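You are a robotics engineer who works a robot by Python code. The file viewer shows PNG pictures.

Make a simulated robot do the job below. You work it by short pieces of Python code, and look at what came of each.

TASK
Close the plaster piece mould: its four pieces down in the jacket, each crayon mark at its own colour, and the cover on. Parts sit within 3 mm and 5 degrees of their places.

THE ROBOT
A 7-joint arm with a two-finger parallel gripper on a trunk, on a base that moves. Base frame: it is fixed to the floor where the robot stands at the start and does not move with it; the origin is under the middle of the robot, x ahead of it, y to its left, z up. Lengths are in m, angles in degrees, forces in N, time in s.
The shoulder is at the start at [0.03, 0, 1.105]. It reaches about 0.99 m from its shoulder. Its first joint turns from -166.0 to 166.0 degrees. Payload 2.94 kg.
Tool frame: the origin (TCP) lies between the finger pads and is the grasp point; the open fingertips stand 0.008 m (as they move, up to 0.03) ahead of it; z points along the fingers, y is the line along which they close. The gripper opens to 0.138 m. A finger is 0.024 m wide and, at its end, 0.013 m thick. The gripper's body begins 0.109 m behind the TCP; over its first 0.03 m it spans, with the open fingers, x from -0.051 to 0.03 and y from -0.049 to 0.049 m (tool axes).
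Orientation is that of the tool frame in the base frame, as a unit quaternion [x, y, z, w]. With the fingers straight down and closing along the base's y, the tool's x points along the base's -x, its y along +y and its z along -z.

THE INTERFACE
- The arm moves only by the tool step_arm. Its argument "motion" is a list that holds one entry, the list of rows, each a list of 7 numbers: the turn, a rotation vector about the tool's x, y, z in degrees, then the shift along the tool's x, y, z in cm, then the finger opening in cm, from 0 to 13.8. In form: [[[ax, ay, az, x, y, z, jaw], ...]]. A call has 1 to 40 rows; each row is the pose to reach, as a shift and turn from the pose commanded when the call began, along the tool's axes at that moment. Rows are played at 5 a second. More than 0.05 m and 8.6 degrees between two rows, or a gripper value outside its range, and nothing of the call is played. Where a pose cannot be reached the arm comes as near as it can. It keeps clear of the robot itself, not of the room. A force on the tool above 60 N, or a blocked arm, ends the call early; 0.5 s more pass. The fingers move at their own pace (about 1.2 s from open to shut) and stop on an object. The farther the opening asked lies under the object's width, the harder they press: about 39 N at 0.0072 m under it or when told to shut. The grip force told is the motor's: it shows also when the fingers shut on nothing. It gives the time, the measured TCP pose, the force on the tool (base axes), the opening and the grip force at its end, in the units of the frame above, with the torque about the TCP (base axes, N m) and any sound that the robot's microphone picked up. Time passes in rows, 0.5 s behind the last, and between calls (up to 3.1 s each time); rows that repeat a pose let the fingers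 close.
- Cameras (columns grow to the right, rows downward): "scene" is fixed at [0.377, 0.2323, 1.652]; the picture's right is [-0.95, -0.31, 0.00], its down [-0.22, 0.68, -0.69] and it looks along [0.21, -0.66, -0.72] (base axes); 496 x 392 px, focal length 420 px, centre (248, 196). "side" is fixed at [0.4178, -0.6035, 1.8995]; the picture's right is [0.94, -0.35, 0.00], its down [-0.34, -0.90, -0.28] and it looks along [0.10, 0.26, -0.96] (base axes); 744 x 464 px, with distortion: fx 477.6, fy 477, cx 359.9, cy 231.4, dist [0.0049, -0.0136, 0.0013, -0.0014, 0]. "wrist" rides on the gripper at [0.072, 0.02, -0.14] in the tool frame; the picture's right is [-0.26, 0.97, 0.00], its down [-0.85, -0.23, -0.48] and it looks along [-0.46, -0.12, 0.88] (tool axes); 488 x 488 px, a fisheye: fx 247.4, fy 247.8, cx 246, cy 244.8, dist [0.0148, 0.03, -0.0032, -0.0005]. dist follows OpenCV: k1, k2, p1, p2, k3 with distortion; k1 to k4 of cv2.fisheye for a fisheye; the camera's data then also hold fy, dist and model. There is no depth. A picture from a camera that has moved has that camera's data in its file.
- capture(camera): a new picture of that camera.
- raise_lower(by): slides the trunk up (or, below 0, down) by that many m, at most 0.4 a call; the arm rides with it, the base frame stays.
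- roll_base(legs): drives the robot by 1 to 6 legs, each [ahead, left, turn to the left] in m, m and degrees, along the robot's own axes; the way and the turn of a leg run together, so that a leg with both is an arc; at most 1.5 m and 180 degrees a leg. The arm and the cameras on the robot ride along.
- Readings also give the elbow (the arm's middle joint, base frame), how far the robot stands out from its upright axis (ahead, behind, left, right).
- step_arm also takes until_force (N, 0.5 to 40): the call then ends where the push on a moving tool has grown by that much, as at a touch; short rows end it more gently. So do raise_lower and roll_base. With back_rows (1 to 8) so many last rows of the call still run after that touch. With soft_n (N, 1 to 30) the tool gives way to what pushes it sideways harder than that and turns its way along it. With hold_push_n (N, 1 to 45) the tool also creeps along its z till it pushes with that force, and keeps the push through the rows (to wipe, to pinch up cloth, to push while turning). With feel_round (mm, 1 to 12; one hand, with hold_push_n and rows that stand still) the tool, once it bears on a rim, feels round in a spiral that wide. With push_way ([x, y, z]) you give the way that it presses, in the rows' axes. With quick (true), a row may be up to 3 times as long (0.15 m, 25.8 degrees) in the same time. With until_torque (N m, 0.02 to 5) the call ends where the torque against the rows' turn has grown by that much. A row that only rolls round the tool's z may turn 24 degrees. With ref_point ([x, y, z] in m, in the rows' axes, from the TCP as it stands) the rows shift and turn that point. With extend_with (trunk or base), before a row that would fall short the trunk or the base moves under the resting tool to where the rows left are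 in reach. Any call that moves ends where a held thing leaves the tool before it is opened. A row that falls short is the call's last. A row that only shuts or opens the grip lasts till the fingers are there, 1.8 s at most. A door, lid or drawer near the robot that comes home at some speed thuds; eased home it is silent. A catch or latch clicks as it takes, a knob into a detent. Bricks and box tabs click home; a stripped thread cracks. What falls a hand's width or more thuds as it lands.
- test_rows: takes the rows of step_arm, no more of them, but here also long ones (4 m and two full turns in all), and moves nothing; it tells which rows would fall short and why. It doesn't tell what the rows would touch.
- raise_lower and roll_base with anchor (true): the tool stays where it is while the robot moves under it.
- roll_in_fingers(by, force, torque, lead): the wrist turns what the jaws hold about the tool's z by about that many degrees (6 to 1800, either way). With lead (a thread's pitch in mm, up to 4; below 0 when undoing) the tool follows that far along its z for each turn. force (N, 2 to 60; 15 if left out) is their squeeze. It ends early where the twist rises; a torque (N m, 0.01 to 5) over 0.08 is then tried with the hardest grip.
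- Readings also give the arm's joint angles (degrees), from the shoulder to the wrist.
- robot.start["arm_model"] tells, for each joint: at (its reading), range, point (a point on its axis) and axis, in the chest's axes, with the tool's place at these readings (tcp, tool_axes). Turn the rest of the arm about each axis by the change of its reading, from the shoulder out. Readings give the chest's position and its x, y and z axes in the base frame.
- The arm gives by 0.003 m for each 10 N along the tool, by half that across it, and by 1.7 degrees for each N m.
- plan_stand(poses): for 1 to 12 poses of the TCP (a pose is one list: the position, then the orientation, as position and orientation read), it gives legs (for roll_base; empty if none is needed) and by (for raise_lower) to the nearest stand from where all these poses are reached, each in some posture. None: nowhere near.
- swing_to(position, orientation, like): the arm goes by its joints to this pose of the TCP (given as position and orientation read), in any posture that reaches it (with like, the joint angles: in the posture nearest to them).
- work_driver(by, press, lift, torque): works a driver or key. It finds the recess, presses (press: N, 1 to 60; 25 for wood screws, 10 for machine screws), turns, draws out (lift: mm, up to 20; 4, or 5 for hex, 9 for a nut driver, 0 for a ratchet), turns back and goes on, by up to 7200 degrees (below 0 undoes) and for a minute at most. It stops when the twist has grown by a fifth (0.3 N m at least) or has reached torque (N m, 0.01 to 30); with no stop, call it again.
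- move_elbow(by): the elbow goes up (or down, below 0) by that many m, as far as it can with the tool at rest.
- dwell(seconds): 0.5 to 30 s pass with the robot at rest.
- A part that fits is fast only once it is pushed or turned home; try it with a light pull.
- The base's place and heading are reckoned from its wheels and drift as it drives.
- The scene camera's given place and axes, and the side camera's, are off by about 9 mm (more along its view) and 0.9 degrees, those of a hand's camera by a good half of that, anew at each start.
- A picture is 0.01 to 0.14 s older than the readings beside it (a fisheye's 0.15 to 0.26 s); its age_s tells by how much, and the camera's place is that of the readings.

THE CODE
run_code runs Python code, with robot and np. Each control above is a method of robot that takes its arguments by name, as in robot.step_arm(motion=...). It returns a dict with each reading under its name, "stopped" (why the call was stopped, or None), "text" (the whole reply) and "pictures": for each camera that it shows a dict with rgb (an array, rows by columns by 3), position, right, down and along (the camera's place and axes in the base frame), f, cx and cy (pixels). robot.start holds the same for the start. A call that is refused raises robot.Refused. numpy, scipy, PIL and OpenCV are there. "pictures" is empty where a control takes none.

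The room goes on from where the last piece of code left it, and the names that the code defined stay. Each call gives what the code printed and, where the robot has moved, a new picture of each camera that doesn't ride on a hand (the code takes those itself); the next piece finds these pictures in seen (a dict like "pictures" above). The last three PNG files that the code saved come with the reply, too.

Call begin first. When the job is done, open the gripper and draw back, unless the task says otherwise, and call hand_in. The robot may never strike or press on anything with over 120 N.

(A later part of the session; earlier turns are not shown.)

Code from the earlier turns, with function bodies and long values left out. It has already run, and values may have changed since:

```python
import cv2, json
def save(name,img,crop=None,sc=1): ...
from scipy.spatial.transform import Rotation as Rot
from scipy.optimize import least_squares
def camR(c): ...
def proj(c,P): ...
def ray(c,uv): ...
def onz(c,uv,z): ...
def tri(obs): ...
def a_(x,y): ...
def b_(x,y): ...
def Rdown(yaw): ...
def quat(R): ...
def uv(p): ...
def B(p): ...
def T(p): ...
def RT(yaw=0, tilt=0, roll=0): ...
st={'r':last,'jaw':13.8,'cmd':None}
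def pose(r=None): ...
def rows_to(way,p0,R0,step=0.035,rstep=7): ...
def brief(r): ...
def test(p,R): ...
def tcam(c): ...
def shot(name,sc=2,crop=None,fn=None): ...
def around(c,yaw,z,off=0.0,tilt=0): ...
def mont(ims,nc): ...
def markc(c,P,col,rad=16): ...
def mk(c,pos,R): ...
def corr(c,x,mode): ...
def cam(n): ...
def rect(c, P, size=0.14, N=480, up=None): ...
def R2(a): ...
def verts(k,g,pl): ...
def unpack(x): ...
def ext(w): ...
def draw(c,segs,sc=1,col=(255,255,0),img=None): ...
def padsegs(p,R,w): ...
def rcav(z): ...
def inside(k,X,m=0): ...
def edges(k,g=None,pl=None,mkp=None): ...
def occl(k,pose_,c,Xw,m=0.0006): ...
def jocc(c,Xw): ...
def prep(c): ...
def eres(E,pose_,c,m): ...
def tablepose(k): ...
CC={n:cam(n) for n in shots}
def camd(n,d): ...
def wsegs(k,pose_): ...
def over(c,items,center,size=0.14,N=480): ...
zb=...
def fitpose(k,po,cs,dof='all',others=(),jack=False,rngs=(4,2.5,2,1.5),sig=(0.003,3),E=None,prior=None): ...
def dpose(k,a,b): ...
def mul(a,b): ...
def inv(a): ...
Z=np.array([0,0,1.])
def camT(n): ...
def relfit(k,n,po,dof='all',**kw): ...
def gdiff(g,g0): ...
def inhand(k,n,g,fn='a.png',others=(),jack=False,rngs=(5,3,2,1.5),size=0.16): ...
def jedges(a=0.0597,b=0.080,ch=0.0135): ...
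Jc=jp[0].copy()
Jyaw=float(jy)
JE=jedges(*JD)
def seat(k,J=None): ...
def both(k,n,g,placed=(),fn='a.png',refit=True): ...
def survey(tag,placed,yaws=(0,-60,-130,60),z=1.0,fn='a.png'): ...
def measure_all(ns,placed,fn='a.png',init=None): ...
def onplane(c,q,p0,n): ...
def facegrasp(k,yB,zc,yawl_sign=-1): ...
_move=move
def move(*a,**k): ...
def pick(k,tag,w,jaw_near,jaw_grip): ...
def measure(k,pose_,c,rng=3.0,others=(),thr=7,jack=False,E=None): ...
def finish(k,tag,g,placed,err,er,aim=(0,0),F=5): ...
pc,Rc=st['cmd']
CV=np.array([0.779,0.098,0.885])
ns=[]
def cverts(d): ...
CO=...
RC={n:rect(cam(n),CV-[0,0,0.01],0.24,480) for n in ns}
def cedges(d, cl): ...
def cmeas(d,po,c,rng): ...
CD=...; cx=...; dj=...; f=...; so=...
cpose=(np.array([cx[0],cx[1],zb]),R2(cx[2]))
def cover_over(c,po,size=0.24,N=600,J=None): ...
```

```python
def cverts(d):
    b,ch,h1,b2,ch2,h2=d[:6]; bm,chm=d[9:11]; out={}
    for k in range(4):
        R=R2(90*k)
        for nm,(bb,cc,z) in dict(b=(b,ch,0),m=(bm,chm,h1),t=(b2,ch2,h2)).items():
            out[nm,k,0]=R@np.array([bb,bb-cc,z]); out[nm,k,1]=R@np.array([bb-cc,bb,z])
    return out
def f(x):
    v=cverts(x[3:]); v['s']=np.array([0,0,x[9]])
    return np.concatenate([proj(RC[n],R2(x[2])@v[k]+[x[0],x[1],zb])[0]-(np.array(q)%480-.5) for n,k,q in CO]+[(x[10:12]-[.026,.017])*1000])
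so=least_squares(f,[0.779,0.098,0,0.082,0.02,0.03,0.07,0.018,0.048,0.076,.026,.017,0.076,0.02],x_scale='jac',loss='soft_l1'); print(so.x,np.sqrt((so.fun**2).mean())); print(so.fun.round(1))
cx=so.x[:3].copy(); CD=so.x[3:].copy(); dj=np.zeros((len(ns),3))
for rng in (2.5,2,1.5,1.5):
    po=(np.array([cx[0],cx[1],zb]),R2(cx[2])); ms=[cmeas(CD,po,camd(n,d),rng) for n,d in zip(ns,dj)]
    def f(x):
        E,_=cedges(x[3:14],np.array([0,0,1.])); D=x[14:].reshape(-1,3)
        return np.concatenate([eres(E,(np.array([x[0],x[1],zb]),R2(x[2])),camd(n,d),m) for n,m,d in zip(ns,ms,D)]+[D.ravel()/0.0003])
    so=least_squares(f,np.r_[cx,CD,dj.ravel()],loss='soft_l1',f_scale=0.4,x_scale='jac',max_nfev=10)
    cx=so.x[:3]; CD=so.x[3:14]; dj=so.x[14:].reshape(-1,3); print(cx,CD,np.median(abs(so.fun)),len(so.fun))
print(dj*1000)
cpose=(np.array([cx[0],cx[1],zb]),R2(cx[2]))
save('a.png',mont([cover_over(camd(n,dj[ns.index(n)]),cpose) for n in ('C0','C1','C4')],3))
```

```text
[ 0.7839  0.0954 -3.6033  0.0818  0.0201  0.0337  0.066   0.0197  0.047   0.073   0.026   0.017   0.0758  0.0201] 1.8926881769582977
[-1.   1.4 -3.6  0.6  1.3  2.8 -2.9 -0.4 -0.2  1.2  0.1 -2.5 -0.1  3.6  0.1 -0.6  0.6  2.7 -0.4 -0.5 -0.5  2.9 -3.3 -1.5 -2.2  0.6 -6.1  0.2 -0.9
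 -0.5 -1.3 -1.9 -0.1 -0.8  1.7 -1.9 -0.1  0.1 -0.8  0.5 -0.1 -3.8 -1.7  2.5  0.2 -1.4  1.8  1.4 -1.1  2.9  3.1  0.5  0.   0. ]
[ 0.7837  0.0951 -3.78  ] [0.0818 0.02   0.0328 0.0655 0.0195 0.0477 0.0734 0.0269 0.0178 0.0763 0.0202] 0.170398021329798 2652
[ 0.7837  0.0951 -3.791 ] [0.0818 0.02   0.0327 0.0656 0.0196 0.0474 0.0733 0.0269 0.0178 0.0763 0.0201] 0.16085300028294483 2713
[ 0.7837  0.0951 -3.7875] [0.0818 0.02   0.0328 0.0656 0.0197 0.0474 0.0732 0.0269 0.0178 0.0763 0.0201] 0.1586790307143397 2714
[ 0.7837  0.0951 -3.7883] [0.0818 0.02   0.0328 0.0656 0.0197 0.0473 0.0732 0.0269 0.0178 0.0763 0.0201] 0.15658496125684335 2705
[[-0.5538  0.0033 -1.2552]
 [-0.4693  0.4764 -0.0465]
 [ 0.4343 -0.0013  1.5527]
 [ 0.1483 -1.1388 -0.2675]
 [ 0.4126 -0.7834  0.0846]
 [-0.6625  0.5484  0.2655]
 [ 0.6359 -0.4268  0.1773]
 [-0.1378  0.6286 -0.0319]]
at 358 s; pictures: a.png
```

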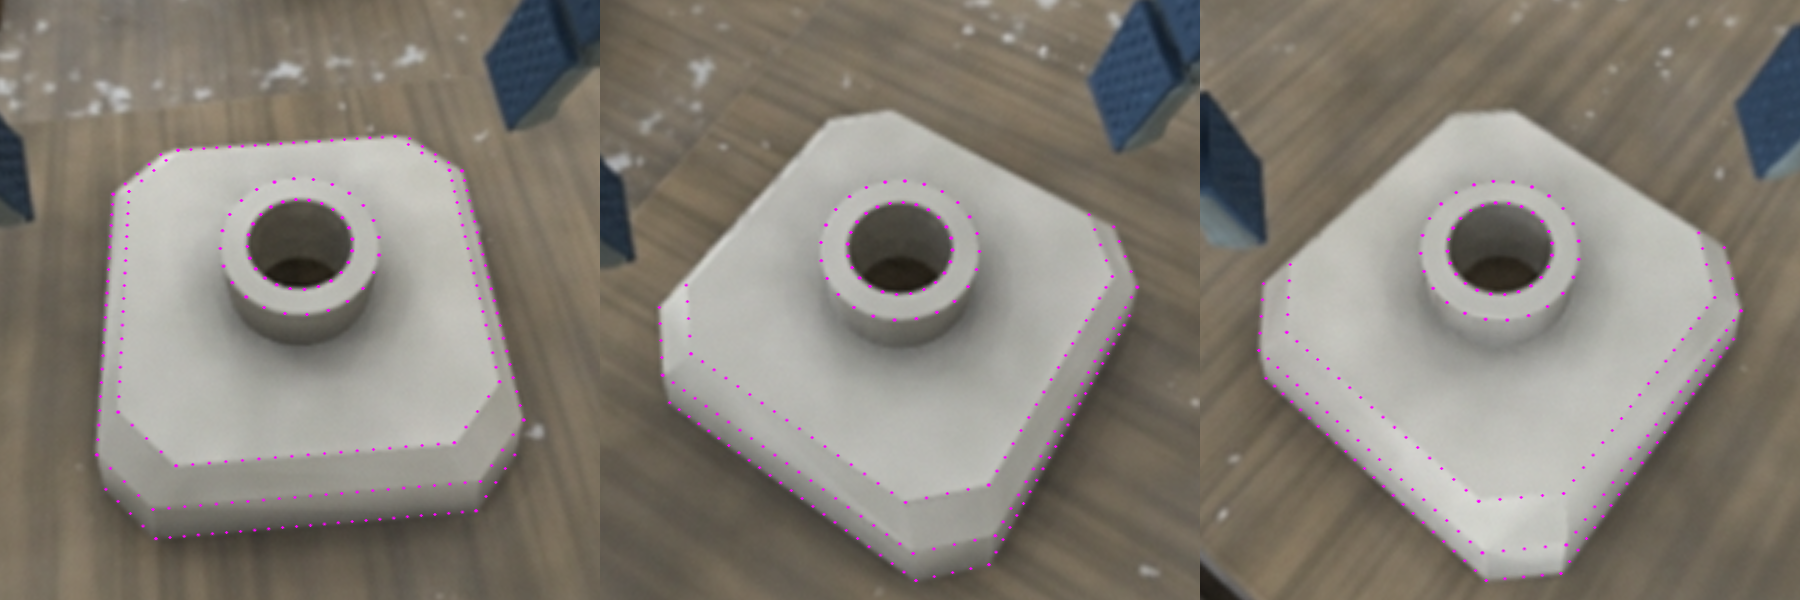

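```python
def cfit(po,cs,dof='all',rngs=(4,2.5,2,1.5),sig=(0.003,2)):
    cur=po; c0=np.array([0,0,0.05]); E,_=cedges(CD,np.array([0,0,1.]))
    def ap(x,base):
        x6=x if dof=='all' else (np.r_[x[:2],0,0,0,x[2]] if dof=='flat' else np.r_[x[:3],0,0,x[3]])
        p,R=base; Rn=Rot.from_rotvec(x6[3:]).as_matrix()@R
        return (p+R@c0+x6[:3]-Rn@c0,Rn)
    for rng in rngs:
        ms=[cmeas(CD,cur,c,rng) for c in cs]
        def f(x):
            q=ap(x,cur)
            return np.concatenate([eres(E,q,c,m) for c,m in zip(cs,ms)]+[(q[0]-po[0])/sig[0]*0.5,Rot.from_matrix(q[1]@po[1].T).as_rotvec(degrees=True)/sig[1]*0.5])
        so=least_squares(f,np.zeros({'all':6,'flat':3,'lev':4}[dof]),loss='soft_l1',f_scale=0.4,x_scale=0.001); cur=ap(so.x,cur)
    return cur,(len(so.fun)-6,round(float(np.median(abs(so.fun))),2))
def clook(n,po,dof,fn=None):
    shot(n); c=camT(n); q,info=cfit(po,[c],dof); g=mul(inv(q),c['tool'])
    print(info,dpose(None,q,po),gdiff(g,GC))
    if fn: save(fn,np.hstack([cv2.resize(c['rgb'],(720,720)),cover_over(c,q,0.26,720)]))
    return q,g
GC=(np.array([0,0,0.0515+0.0283]),RT(0)); gp=mul(cpose,GC)
move(gp[0]+0.045*Z,gp[1],jaw=8.0,hold=3)
q,g=clook('V0',cpose,'flat')
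pc,Rc=st['cmd']
move(np.r_[(pc+q[1]@(GC[0]-g[0]))[:2],gp[0][2]],Rc,step=0.004,until_force=4,hold=2)
assert st['cmd'] is not None
move(jaw=6.6,hold=2)
q,g=clook('V1',q,'flat')
d=GC[0]-g[0]; d[2]*=0.5; assert np.linalg.norm(d)<0.004
pc,Rc=st['cmd']; move(pc+q[1]@d,Rc,hold=2)
q,g=clook('V2',q,'flat')
move(jaw=5.8); move(jaw=4.3,hold=3)
q,g=clook('V3',q,'all')
pc,Rc=st['cmd']; move(pc+0.01*Z,Rc,step=0.002,hold=3)
q,g=clook('V4',mul(pose(),inv(g)),'all','a.png'); print(q[1][:,2],q[0])
```

```text
p [0.7816 0.0949 0.9654] yaw -3.4 z [-0.001  0.006 -1.   ] F [-0.5 -0.6 -1.2] M [-0.01  0.03 -0.01] w 0.0797 gf 0.0 stop None J [-32.6, 50.8, -31.3, 63.7, 25.4, 71.8, 6.0] {}
(294, 0.13) dmm [ 0.3 -0.2  0. ] ddeg [0.  0.  0.2] tool in piece frame: dmm [-2.4 -0.1 45.1] ddeg [0.3 0.1 0.2]
p [0.7843 0.0938 0.9205] yaw -3.4 z [-0.001  0.006 -1.   ] F [1.1 0.  0.1] M [-0.01 -0.   -0.07] w 0.0797 gf 0.0 stop None J [-32.0, 53.7, -29.9, 65.5, 26.2, 67.1, 5.3] {}
p [0.7847 0.0948 0.921 ] yaw -3.4 z [-0.001  0.006 -1.   ] F [-0.1 -0.9  0.6] M [0.01 0.01 0.  ] w 0.0657 gf 0.1 stop None J [-32.0, 53.8, -29.9, 65.3, 26.2, 67.2, 5.4] {}
(296, 0.3) dmm [ 0.1 -0.7  0. ] ddeg [ 0.   0.  -0.1] tool in piece frame: dmm [0.6 0.6 0.7] ddeg [0.3 0.1 0.3]
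p [0.784  0.0948 0.921 ] yaw -3.4 z [-0.001  0.006 -1.   ] F [-0.6 -0.4 -0.6] M [-0.    0.03 -0.02] w 0.0657 gf 0.1 stop None J [-32.1, 53.6, -29.9, 65.6, 26.2, 67.1, 5.3] {}
(294, 0.32) dmm [ 0.8 -0.   0. ] ddeg [0.  0.  0.1] tool in piece frame: dmm [-0.9  0.5  0.7] ddeg [0.3 0.1 0.3]
p [0.7839 0.0947 0.921 ] yaw -3.4 z [-0.001  0.006 -1.   ] F [ 0.2 -0.1 -0.5] M [-0.01 -0.   -0.04] w 0.0578 gf 0.5 stop None J [-32.1, 53.6, -29.8, 65.6, 26.2, 67.1, 5.3] {}
p [0.7838 0.0943 0.9211] yaw -3.4 z [-0.001  0.004 -1.   ] F [ 0.2 -2.   0.1] M [ 0.15 -0.09  0.13] w 0.0537 gf 38.8 stop None J [-32.1, 53.7, -29.9, 65.6, 26.1, 67.1, 5.4] {}
(290, 0.15) dmm [-0.7  0.3 -0.6] ddeg [ 0.   0.1 -0.1] tool in piece frame: dmm [-0.5 -0.1  1.4] ddeg [ 0.2 -0.   0.3]
p [0.7838 0.0952 0.9312] yaw -3.4 z [-0.003  0.006 -1.   ] F [ 0.5  0.3 -6.6] M [ 0.01  0.   -0.02] w 0.0537 gf 38.6 stop None J [-32.1, 52.8, -30.0, 65.3, 25.8, 68.1, 5.5] {}
(280, 0.18) dmm [0.  0.  0.1] ddeg [ 0.  -0.1  0. ] tool in piece frame: dmm [-0.4 -0.1  1.3] ddeg [0.2 0.  0.3]
[ 0.0025 -0.0027  1.    ] [0.7839 0.0955 0.8501]
at 368 s; pictures: scene, side, a.png
```

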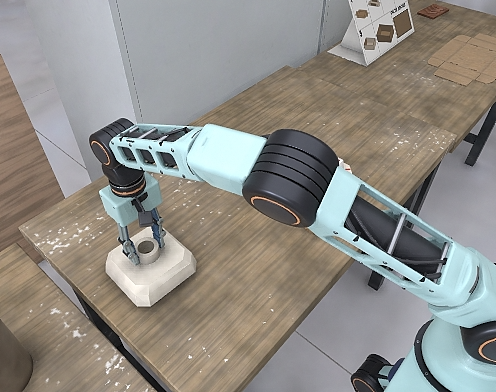

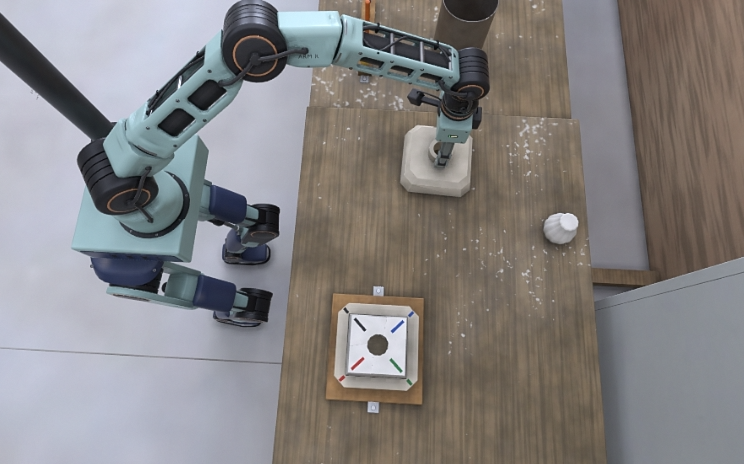

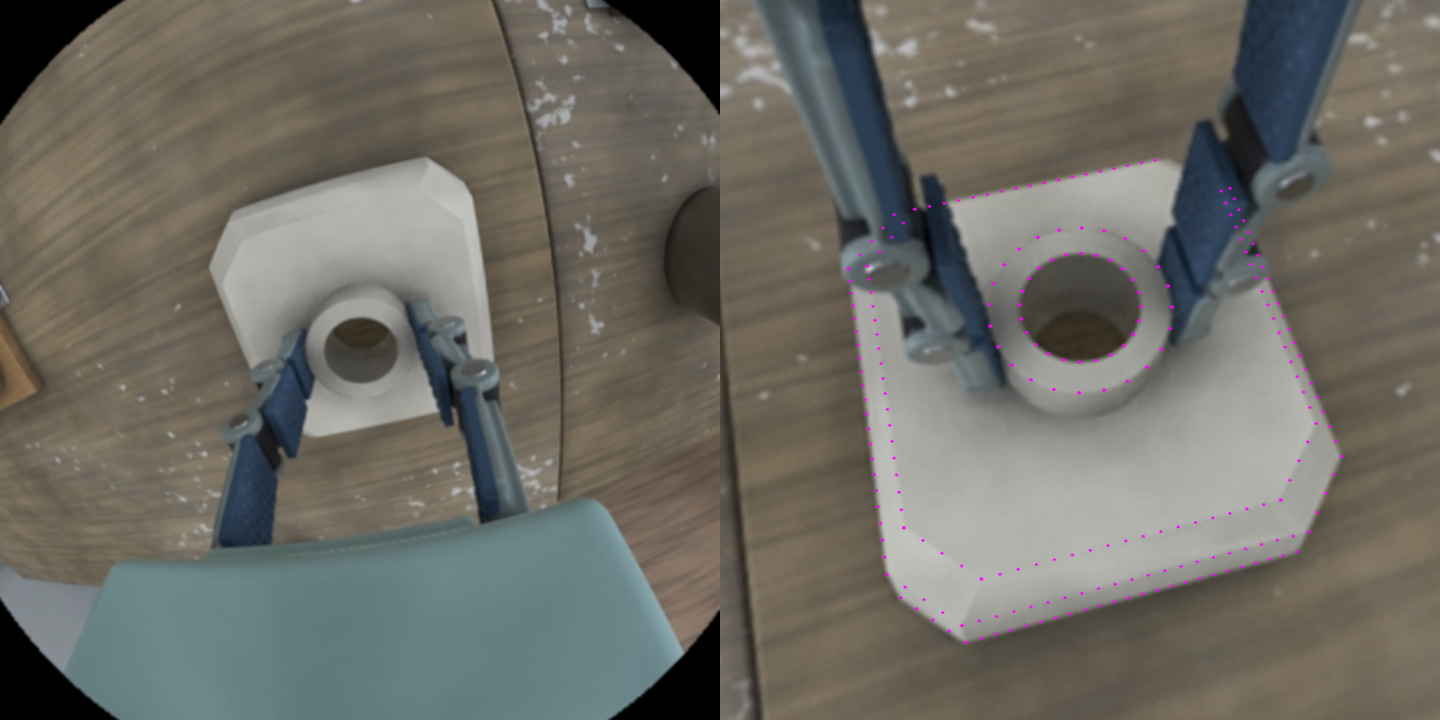

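```python
gV=g
pc,Rc=st['cmd']; move(pc+0.135*Z,Rc,step=0.015)
cseat=(Jc.copy(),R2(Jyaw)); sp=mul(cseat,g)
move(sp[0]+0.065*Z,sp[1],step=0.02,hold=2)
move(sp[0]+0.044*Z,sp[1],step=0.005,until_force=4,hold=2)
shot('V5'); c=camT('V5'); q,info=cfit(mul(c['tool'],inv(g)),[c],'all',rngs=(2,1.5),sig=(0.001,0.7))
print(info,'in hand',dpose(None,q,mul(c['tool'],inv(g))),'vs seat',dpose(None,q,cseat))
save('a.png',np.hstack([cv2.resize(c['rgb'],(800,800)),cover_over(c,q,0.26,800,cseat)]))
```

```text
p [0.7838 0.0922 1.066 ] yaw -3.4 z [-0.003  0.006 -1.   ] F [ 0.3 -0.4 -7.3] M [-0.02  0.01  0.01] w 0.0537 gf 38.2 stop None J [-30.8, 47.5, -32.7, 52.3, 23.8, 85.7, 8.3] {}
p [ 0.6552 -0.3435  1.0667] yaw -0.1 z [ 0.001  0.006 -1.   ] F [ 0.3 -0.3 -7.5] M [-0.04  0.04  0.02] w 0.0537 gf 39.0 stop None J [3.6, 32.7, -38.3, 79.7, 20.6, 74.8, -43.4] {}
p [ 0.6535 -0.3406  1.045 ] yaw -0.1 z [ 0.     0.008 -1.   ] F [-0.4  0.6 -6.7] M [-0.03  0.01  0.01] w 0.0537 gf 38.6 stop None J [3.6, 33.3, -37.7, 82.2, 21.1, 71.8, -43.8] {}
(289, 0.21) in hand dmm [ 0.  0. -0.] ddeg [ 0.  0. -0.] vs seat dmm [-1.   1.4 42.8] ddeg [ 0.3 -0.   0. ]
at 377 s; pictures: scene, side, a.png
```

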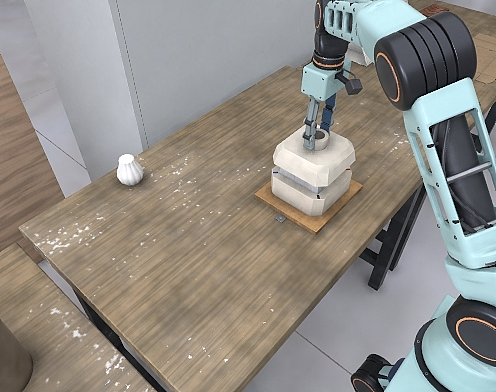

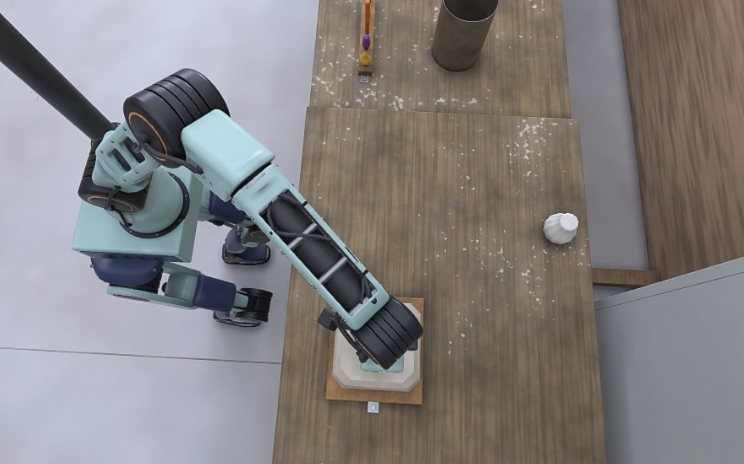

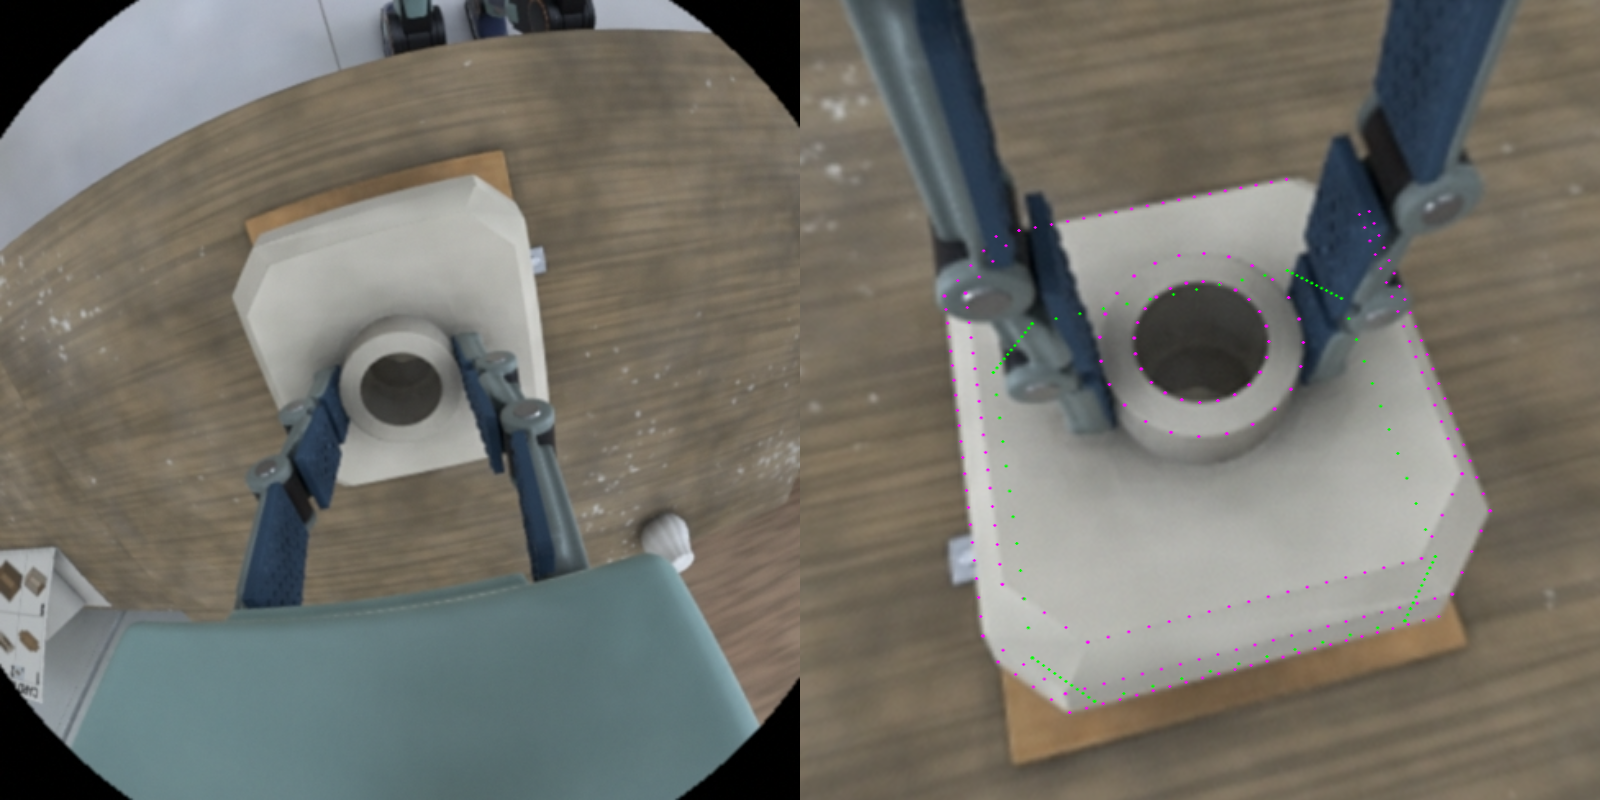

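```python
pc,Rc=st['cmd']
move(pc+np.array([0.001,-0.001,-0.034]),Rc,step=0.002,until_force=4,hold=2)
print('cover vs seat',dpose(None,mul(pose(),inv(g)),cseat))
if st['cmd'] is not None:
    pc,Rc=st['cmd']
    move(pc-0.015*Z,Rc,step=0.0007,until_force=9)
shot('V6'); c=camT('V6'); q,info=cfit(mul(c['tool'],inv(g)),[c],'all',rngs=(2,1.5),sig=(0.001,0.7))
print(info,'in hand',dpose(None,q,mul(c['tool'],inv(g))),'vs seat',dpose(None,q,cseat))
sc_=robot.capture(camera='scene')['pictures']['scene']
save('b.png',sc_['rgb'],(240,115,380,240),6)
save('a.png',np.hstack([cv2.resize(c['rgb'],(800,800)),cover_over(c,q,0.26,800,cseat)]))
```

```text
p [ 0.6563 -0.3442  1.012 ] yaw -0.1 z [-0.002  0.01  -1.   ] F [-0.2  0.9 -6.8] M [-0.01 -0.01  0.01] w 0.0537 gf 39.1 stop None J [3.4, 35.8, -38.1, 84.5, 23.3, 68.0, -45.6] {}
cover vs seat dmm [ 1.6 -2.   9.8] ddeg [0.4 0.1 0.1]
p [ 0.6555 -0.3432  1.0033] yaw 0.0 z [-0.001  0.004 -1.   ] F [ 0.5  1.2 -6.2] M [-0.05 -0.02 -0.02] w 0.0537 gf 39.1 stop stopped in row 20: the force on the tool changed by as much as was asked; the commanded pose now lies on the row's line, as far along as the tool got J [3.3, 36.1, -37.7, 85.5, 23.4, 66.6, -45.6] {}
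   !!  ['time: 386.0', 'position: [0.4627, -0.5774, 1.0033]'] err [-0.0001 -0.0006  0.0061]
(289, 0.2) in hand dmm [-0.2  0.  -0.1] ddeg [ 0.   0.3 -0. ] vs seat dmm [ 0.7 -1.5  1. ] ddeg [0.1 0.3 0.2]
at 386 s; pictures: scene, side, b.png, a.png
```

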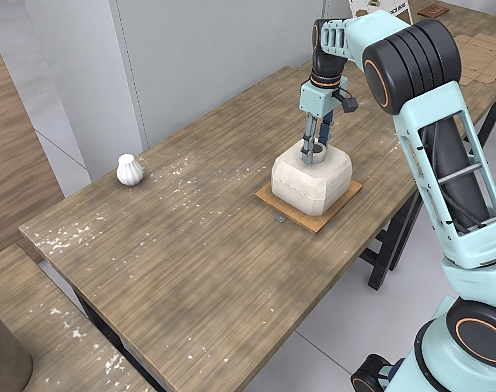

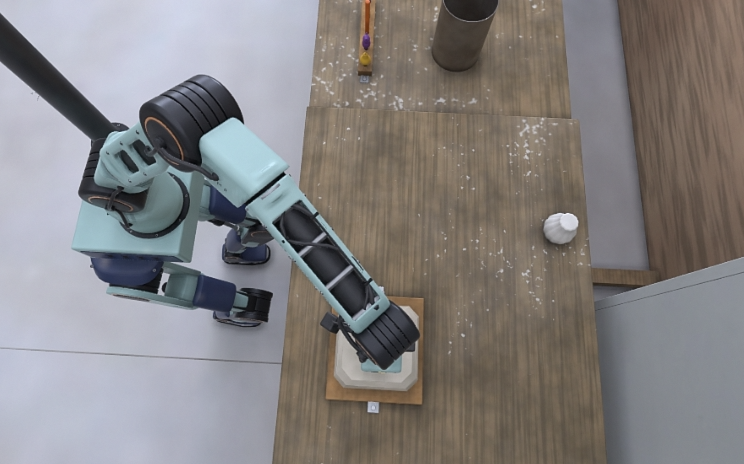

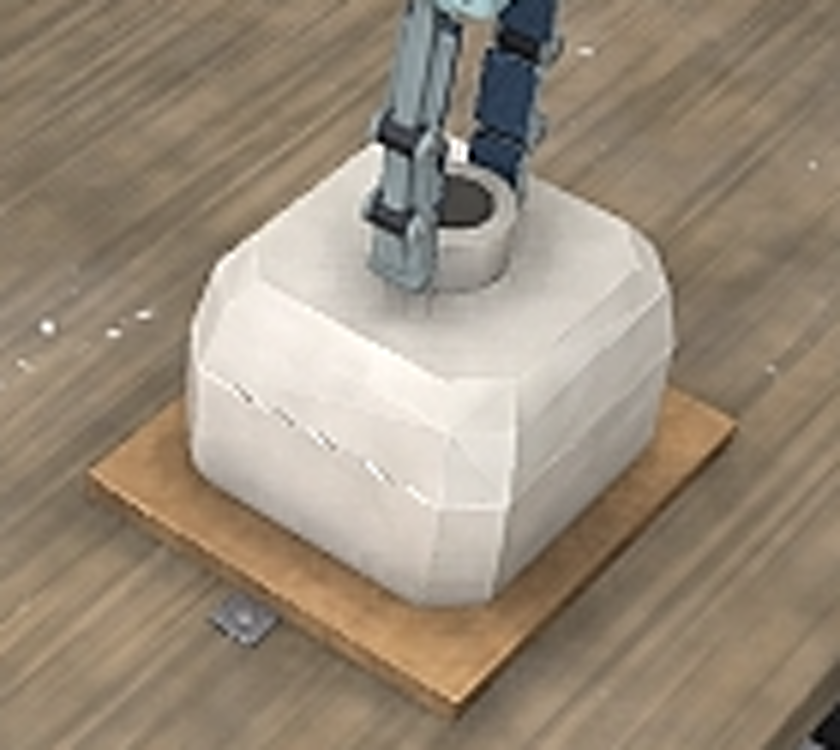

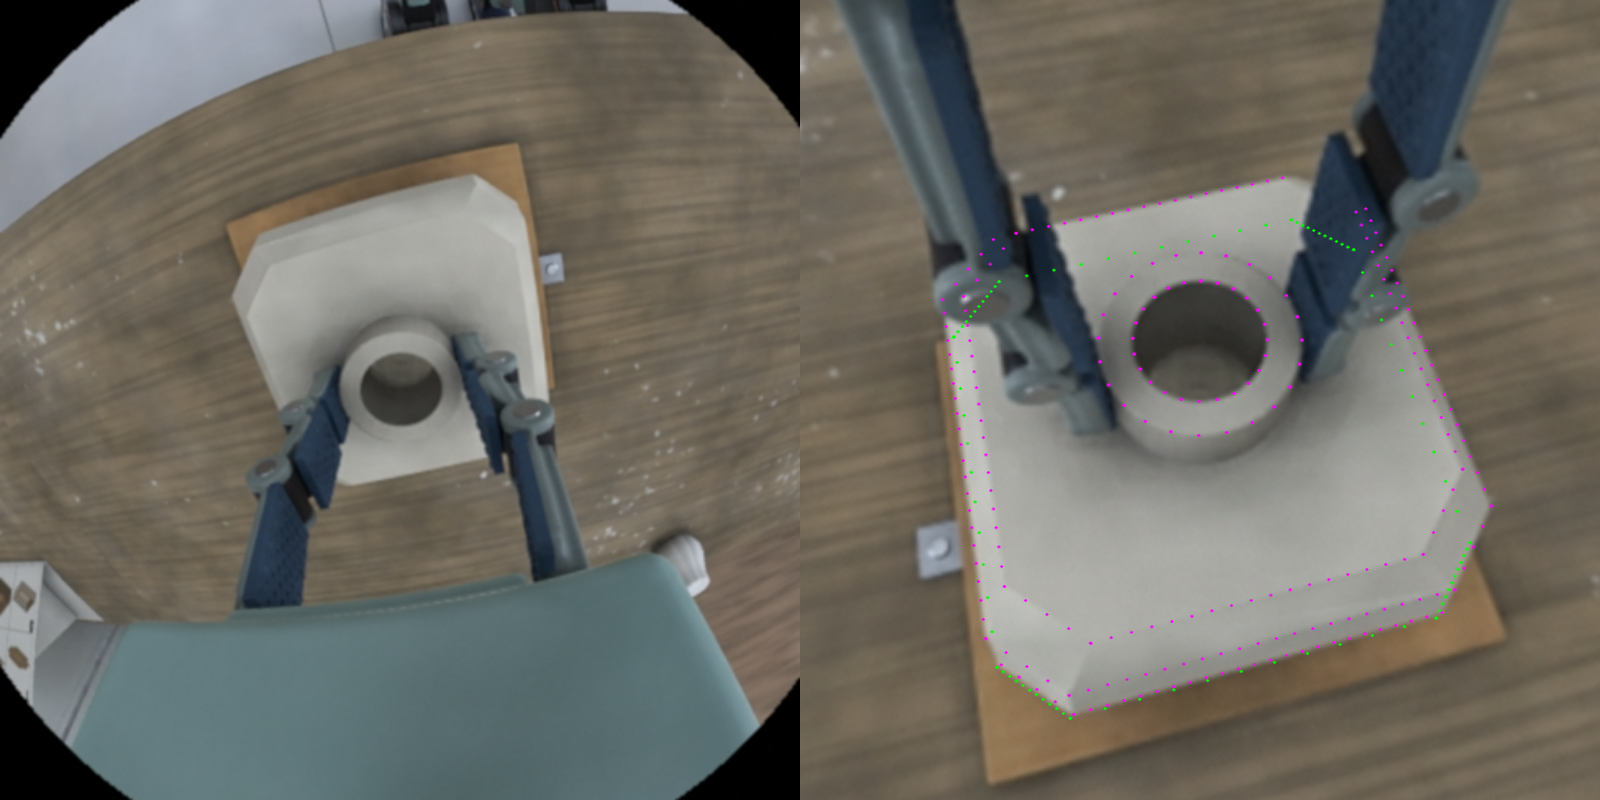

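```python
pc,Rc=pose()
r=_move(pc+np.array([0,0.0004,-0.004]),Rc,step=0.001,hold=3,usecmd=False)
print('cover vs seat',dpose(None,mul(pose(),inv(g)),cseat))
if r['ft_force'][2]<3:
    pc,Rc=st['cmd']; r=_move(pc-0.0015*Z,Rc,step=0.001,hold=3)
    print('cover vs seat',dpose(None,mul(pose(),inv(g)),cseat))
assert r['ft_force'][2]>-2
pc,Rc=st['cmd']; move(pc+0.001*Z,Rc,hold=1)
move(jaw=8.0,hold=3)
pc,Rc=st['cmd']; move(pc+0.06*Z,Rc,step=0.01,hold=1)
sc_=robot.capture(camera='scene')['pictures']['scene']
save('b.png',sc_['rgb'],(240,115,380,240),6)
```

```text
p [ 0.6555 -0.3431  1.0032] yaw 0.0 z [ 0.003  0.005 -1.   ] F [0.3 4.1 4.6] M [-0.26 -0.09  0.12] w 0.0537 gf 38.5 stop None J [3.4, 36.0, -37.6, 85.6, 23.5, 66.3, -45.7] {}
cover vs seat dmm [ 1.2 -1.4  1. ] ddeg [ 0.1 -0.2  0.2]
p [ 0.6554 -0.3431  1.0032] yaw 0.0 z [ 0.003  0.005 -1.   ] F [0.5 3.2 2.4] M [-0.48 -0.13  0.08] w 0.0537 gf 38.0 stop None J [3.4, 36.0, -37.6, 85.7, 23.5, 66.3, -45.7] {}
p [ 0.6553 -0.3431  1.0031] yaw 0.0 z [ 0.004  0.003 -1.   ] F [-0.   0.9  0.5] M [ 0.04 -0.04 -0.01] w 0.0805 gf 0.1 stop None J [3.3, 36.0, -37.6, 85.7, 23.4, 66.3, -45.7] {}
p [ 0.6552 -0.3434  1.0593] yaw 0.0 z [-0.002  0.012 -1.   ] F [ 0.5  0.4 -0.2] M [-0.01 -0.02  0.01] w 0.0805 gf 0.0 stop None J [3.7, 33.2, -38.2, 79.9, 21.0, 74.5, -43.7] {}
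at 392 s; pictures: scene, side, b.png
```

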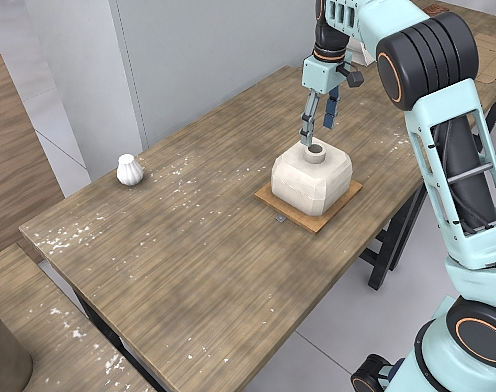

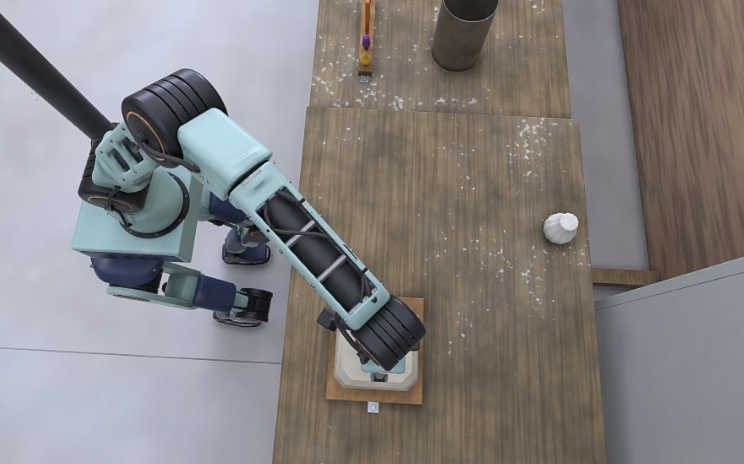

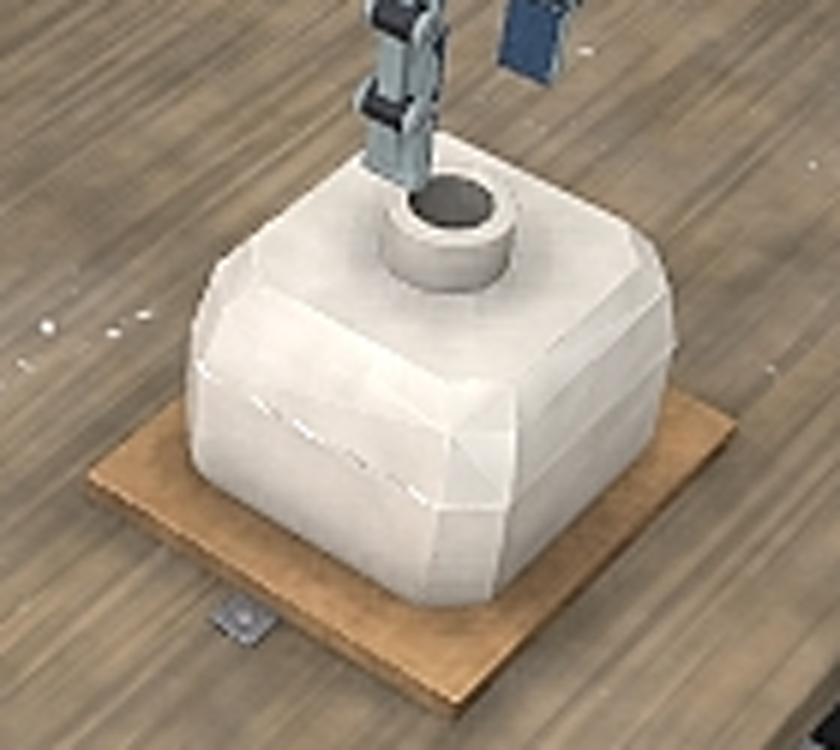

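```python
ns=[]
for i,(y,tl,off) in enumerate([(85,35,-0.06),(40,35,-0.06),(0,30,-0.06),(-45,35,-0.06),(-90,35,-0.06),(-135,15,-0.06)]):
    p,R=around(Jc,y,1.035,off,tl)
    t=test(p,R)
    if 'every row' not in t: print(i,t); continue
    move(p,R,jaw=13.0,hold=2,quiet=True); shot('SE%d'%i); ns.append('SE%d'%i)
move([0.62,-0.28,1.08],RT(-60))
q,info=cfit(cseat,[cam(n) for n in ns],'all',sig=(0.01,5)); print(info,dpose(None,q,cseat))
save('a.png',mont([rect(cam(n),Jc+[0,0,0.01],0.24,600)['rgb'] for n in ns],3))
```

```text
p [ 0.621  -0.2822  1.0793] yaw -59.7 z [-0.003  0.005 -1.   ] F [-0.4  0.4 -0.8] M [0.01 0.03 0.  ] w 0.1302 gf 0.1 stop None J [6.2, 19.7, -22.9, 92.2, 8.2, 70.0, 28.4] {}
(1386, 0.5) dmm [-0.7 -0.5 -0.3] ddeg [0.  0.6 0.1]
at 409 s; pictures: scene, side, a.png
```

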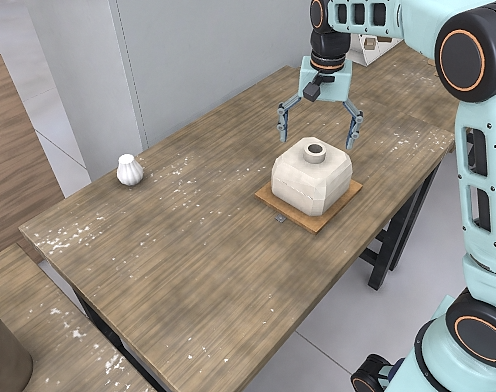

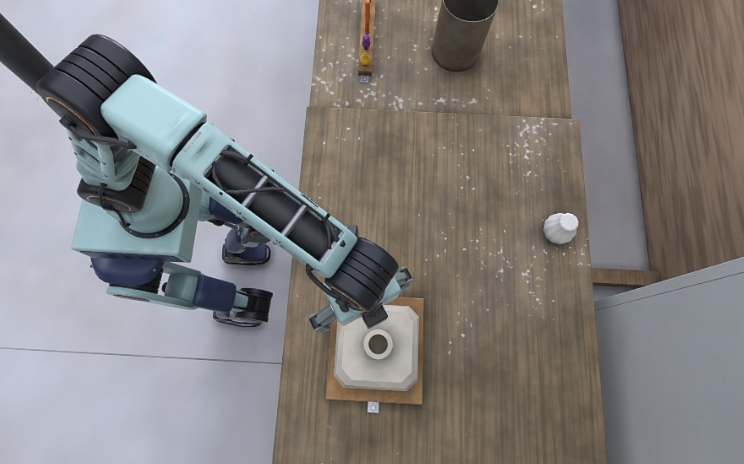

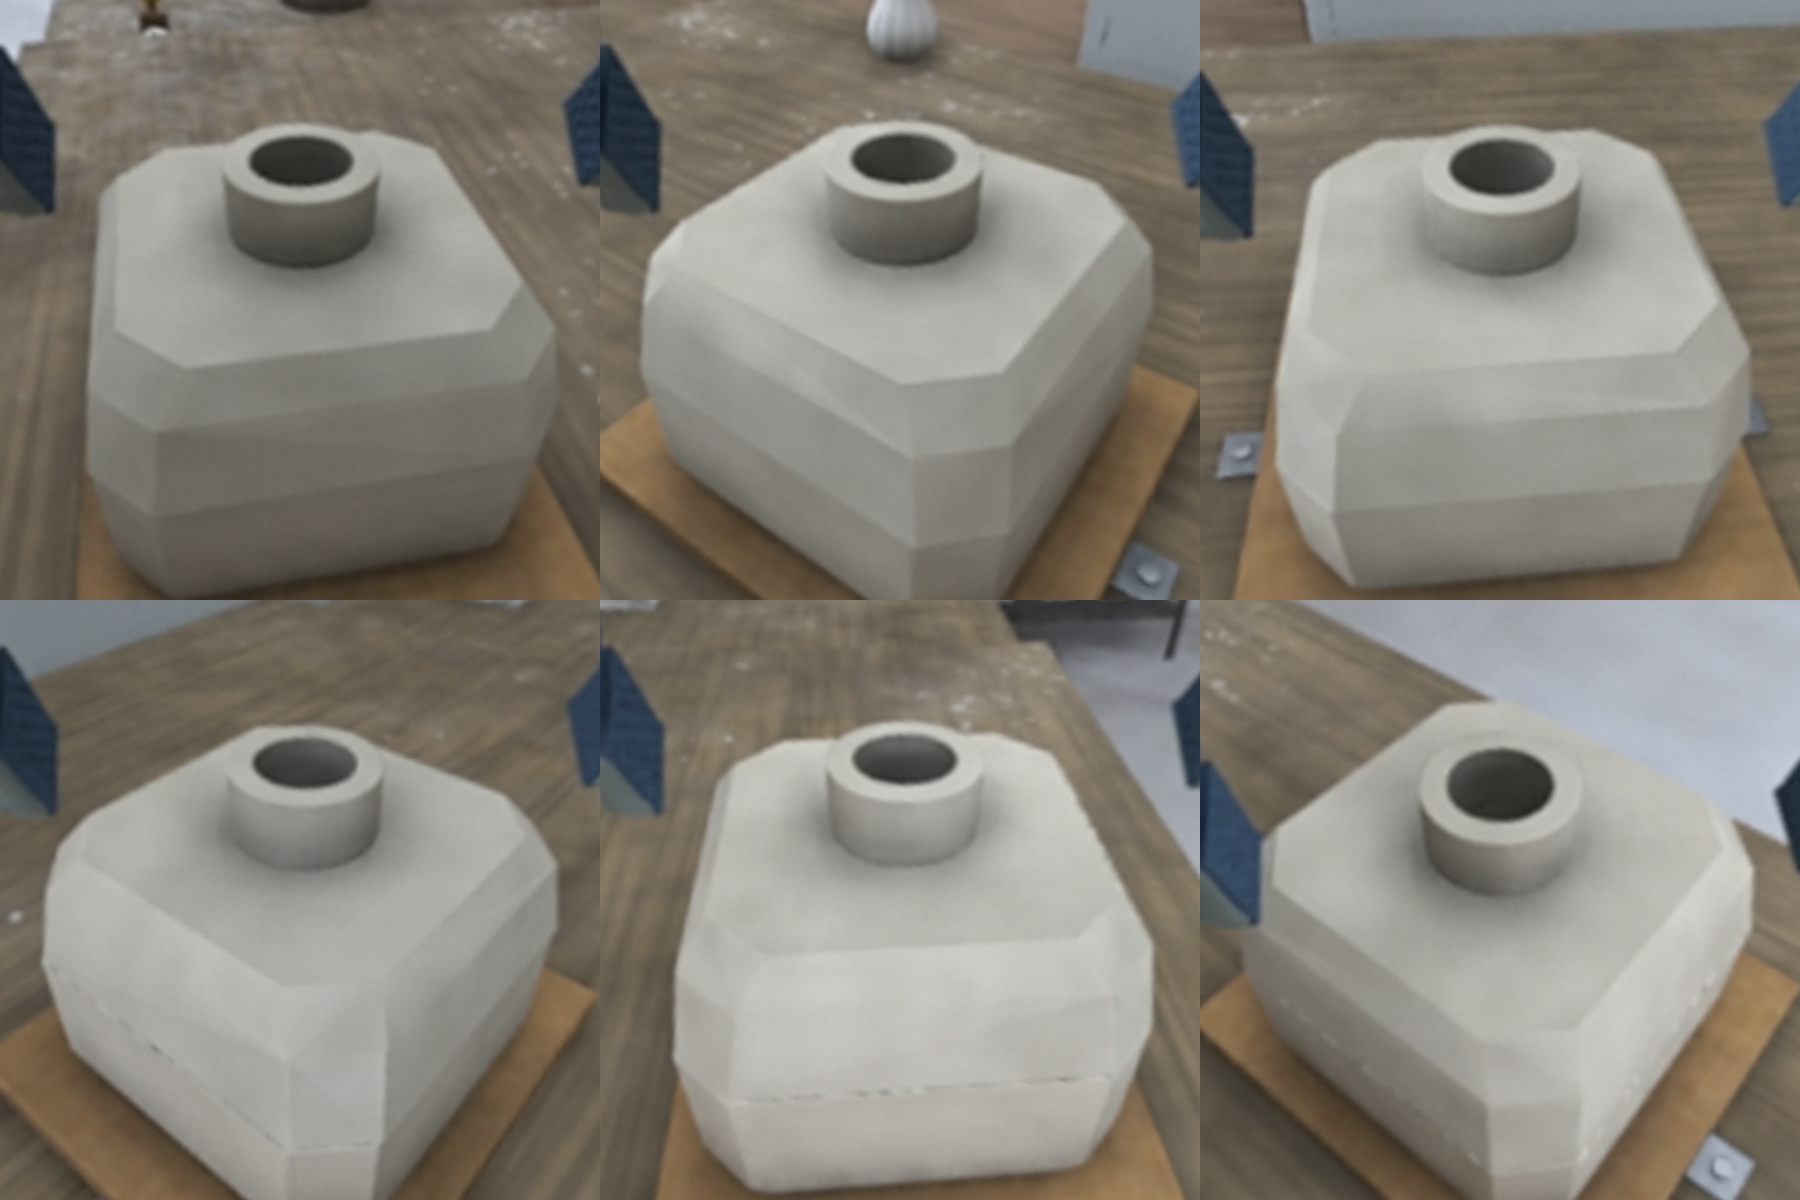

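```python
move([0.50,-0.15,1.13],RT(0),jaw=13.8,hold=2)
r=robot.dwell(seconds=2); st['r']=r; brief(r)
```

```text
p [ 0.4988 -0.1511  1.1301] yaw 0.0 z [ 0.002  0.002 -1.   ] F [ 0.3 -0.3  0.2] M [ 0.01  0.01 -0.01] w 0.138 gf 0.0 stop None J [-2.2, -8.4, -12.9, 115.3, -1.7, 72.9, -10.6] {}
p [ 0.499  -0.1513  1.13  ] yaw -0.1 z [ 0.001  0.004 -1.   ] F [ 0.5  0.4 -0.5] M [ 0.   -0.01  0.03] w 0.138 gf 0.0 stop None J [-2.2, -8.3, -13.0, 115.2, -1.7, 72.9, -10.6] {}
at 413 s; pictures: scene, side
```

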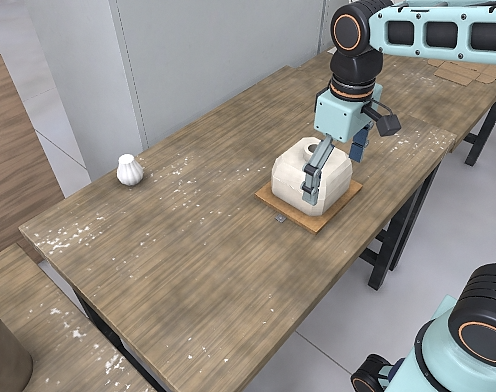

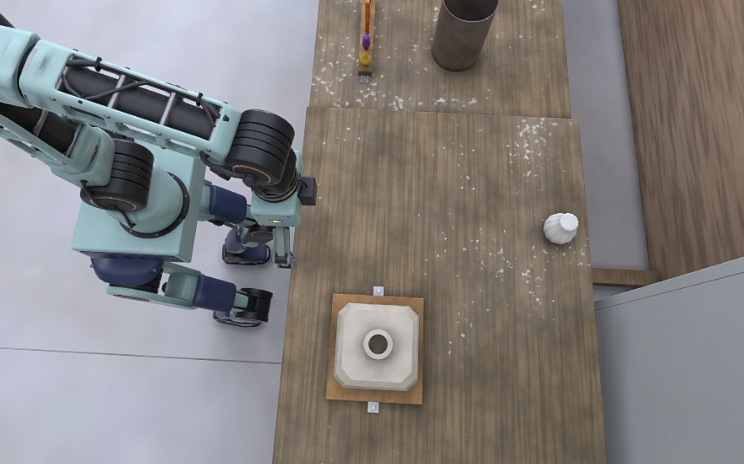

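Request:
hand_in()

```text
Handed in.
```

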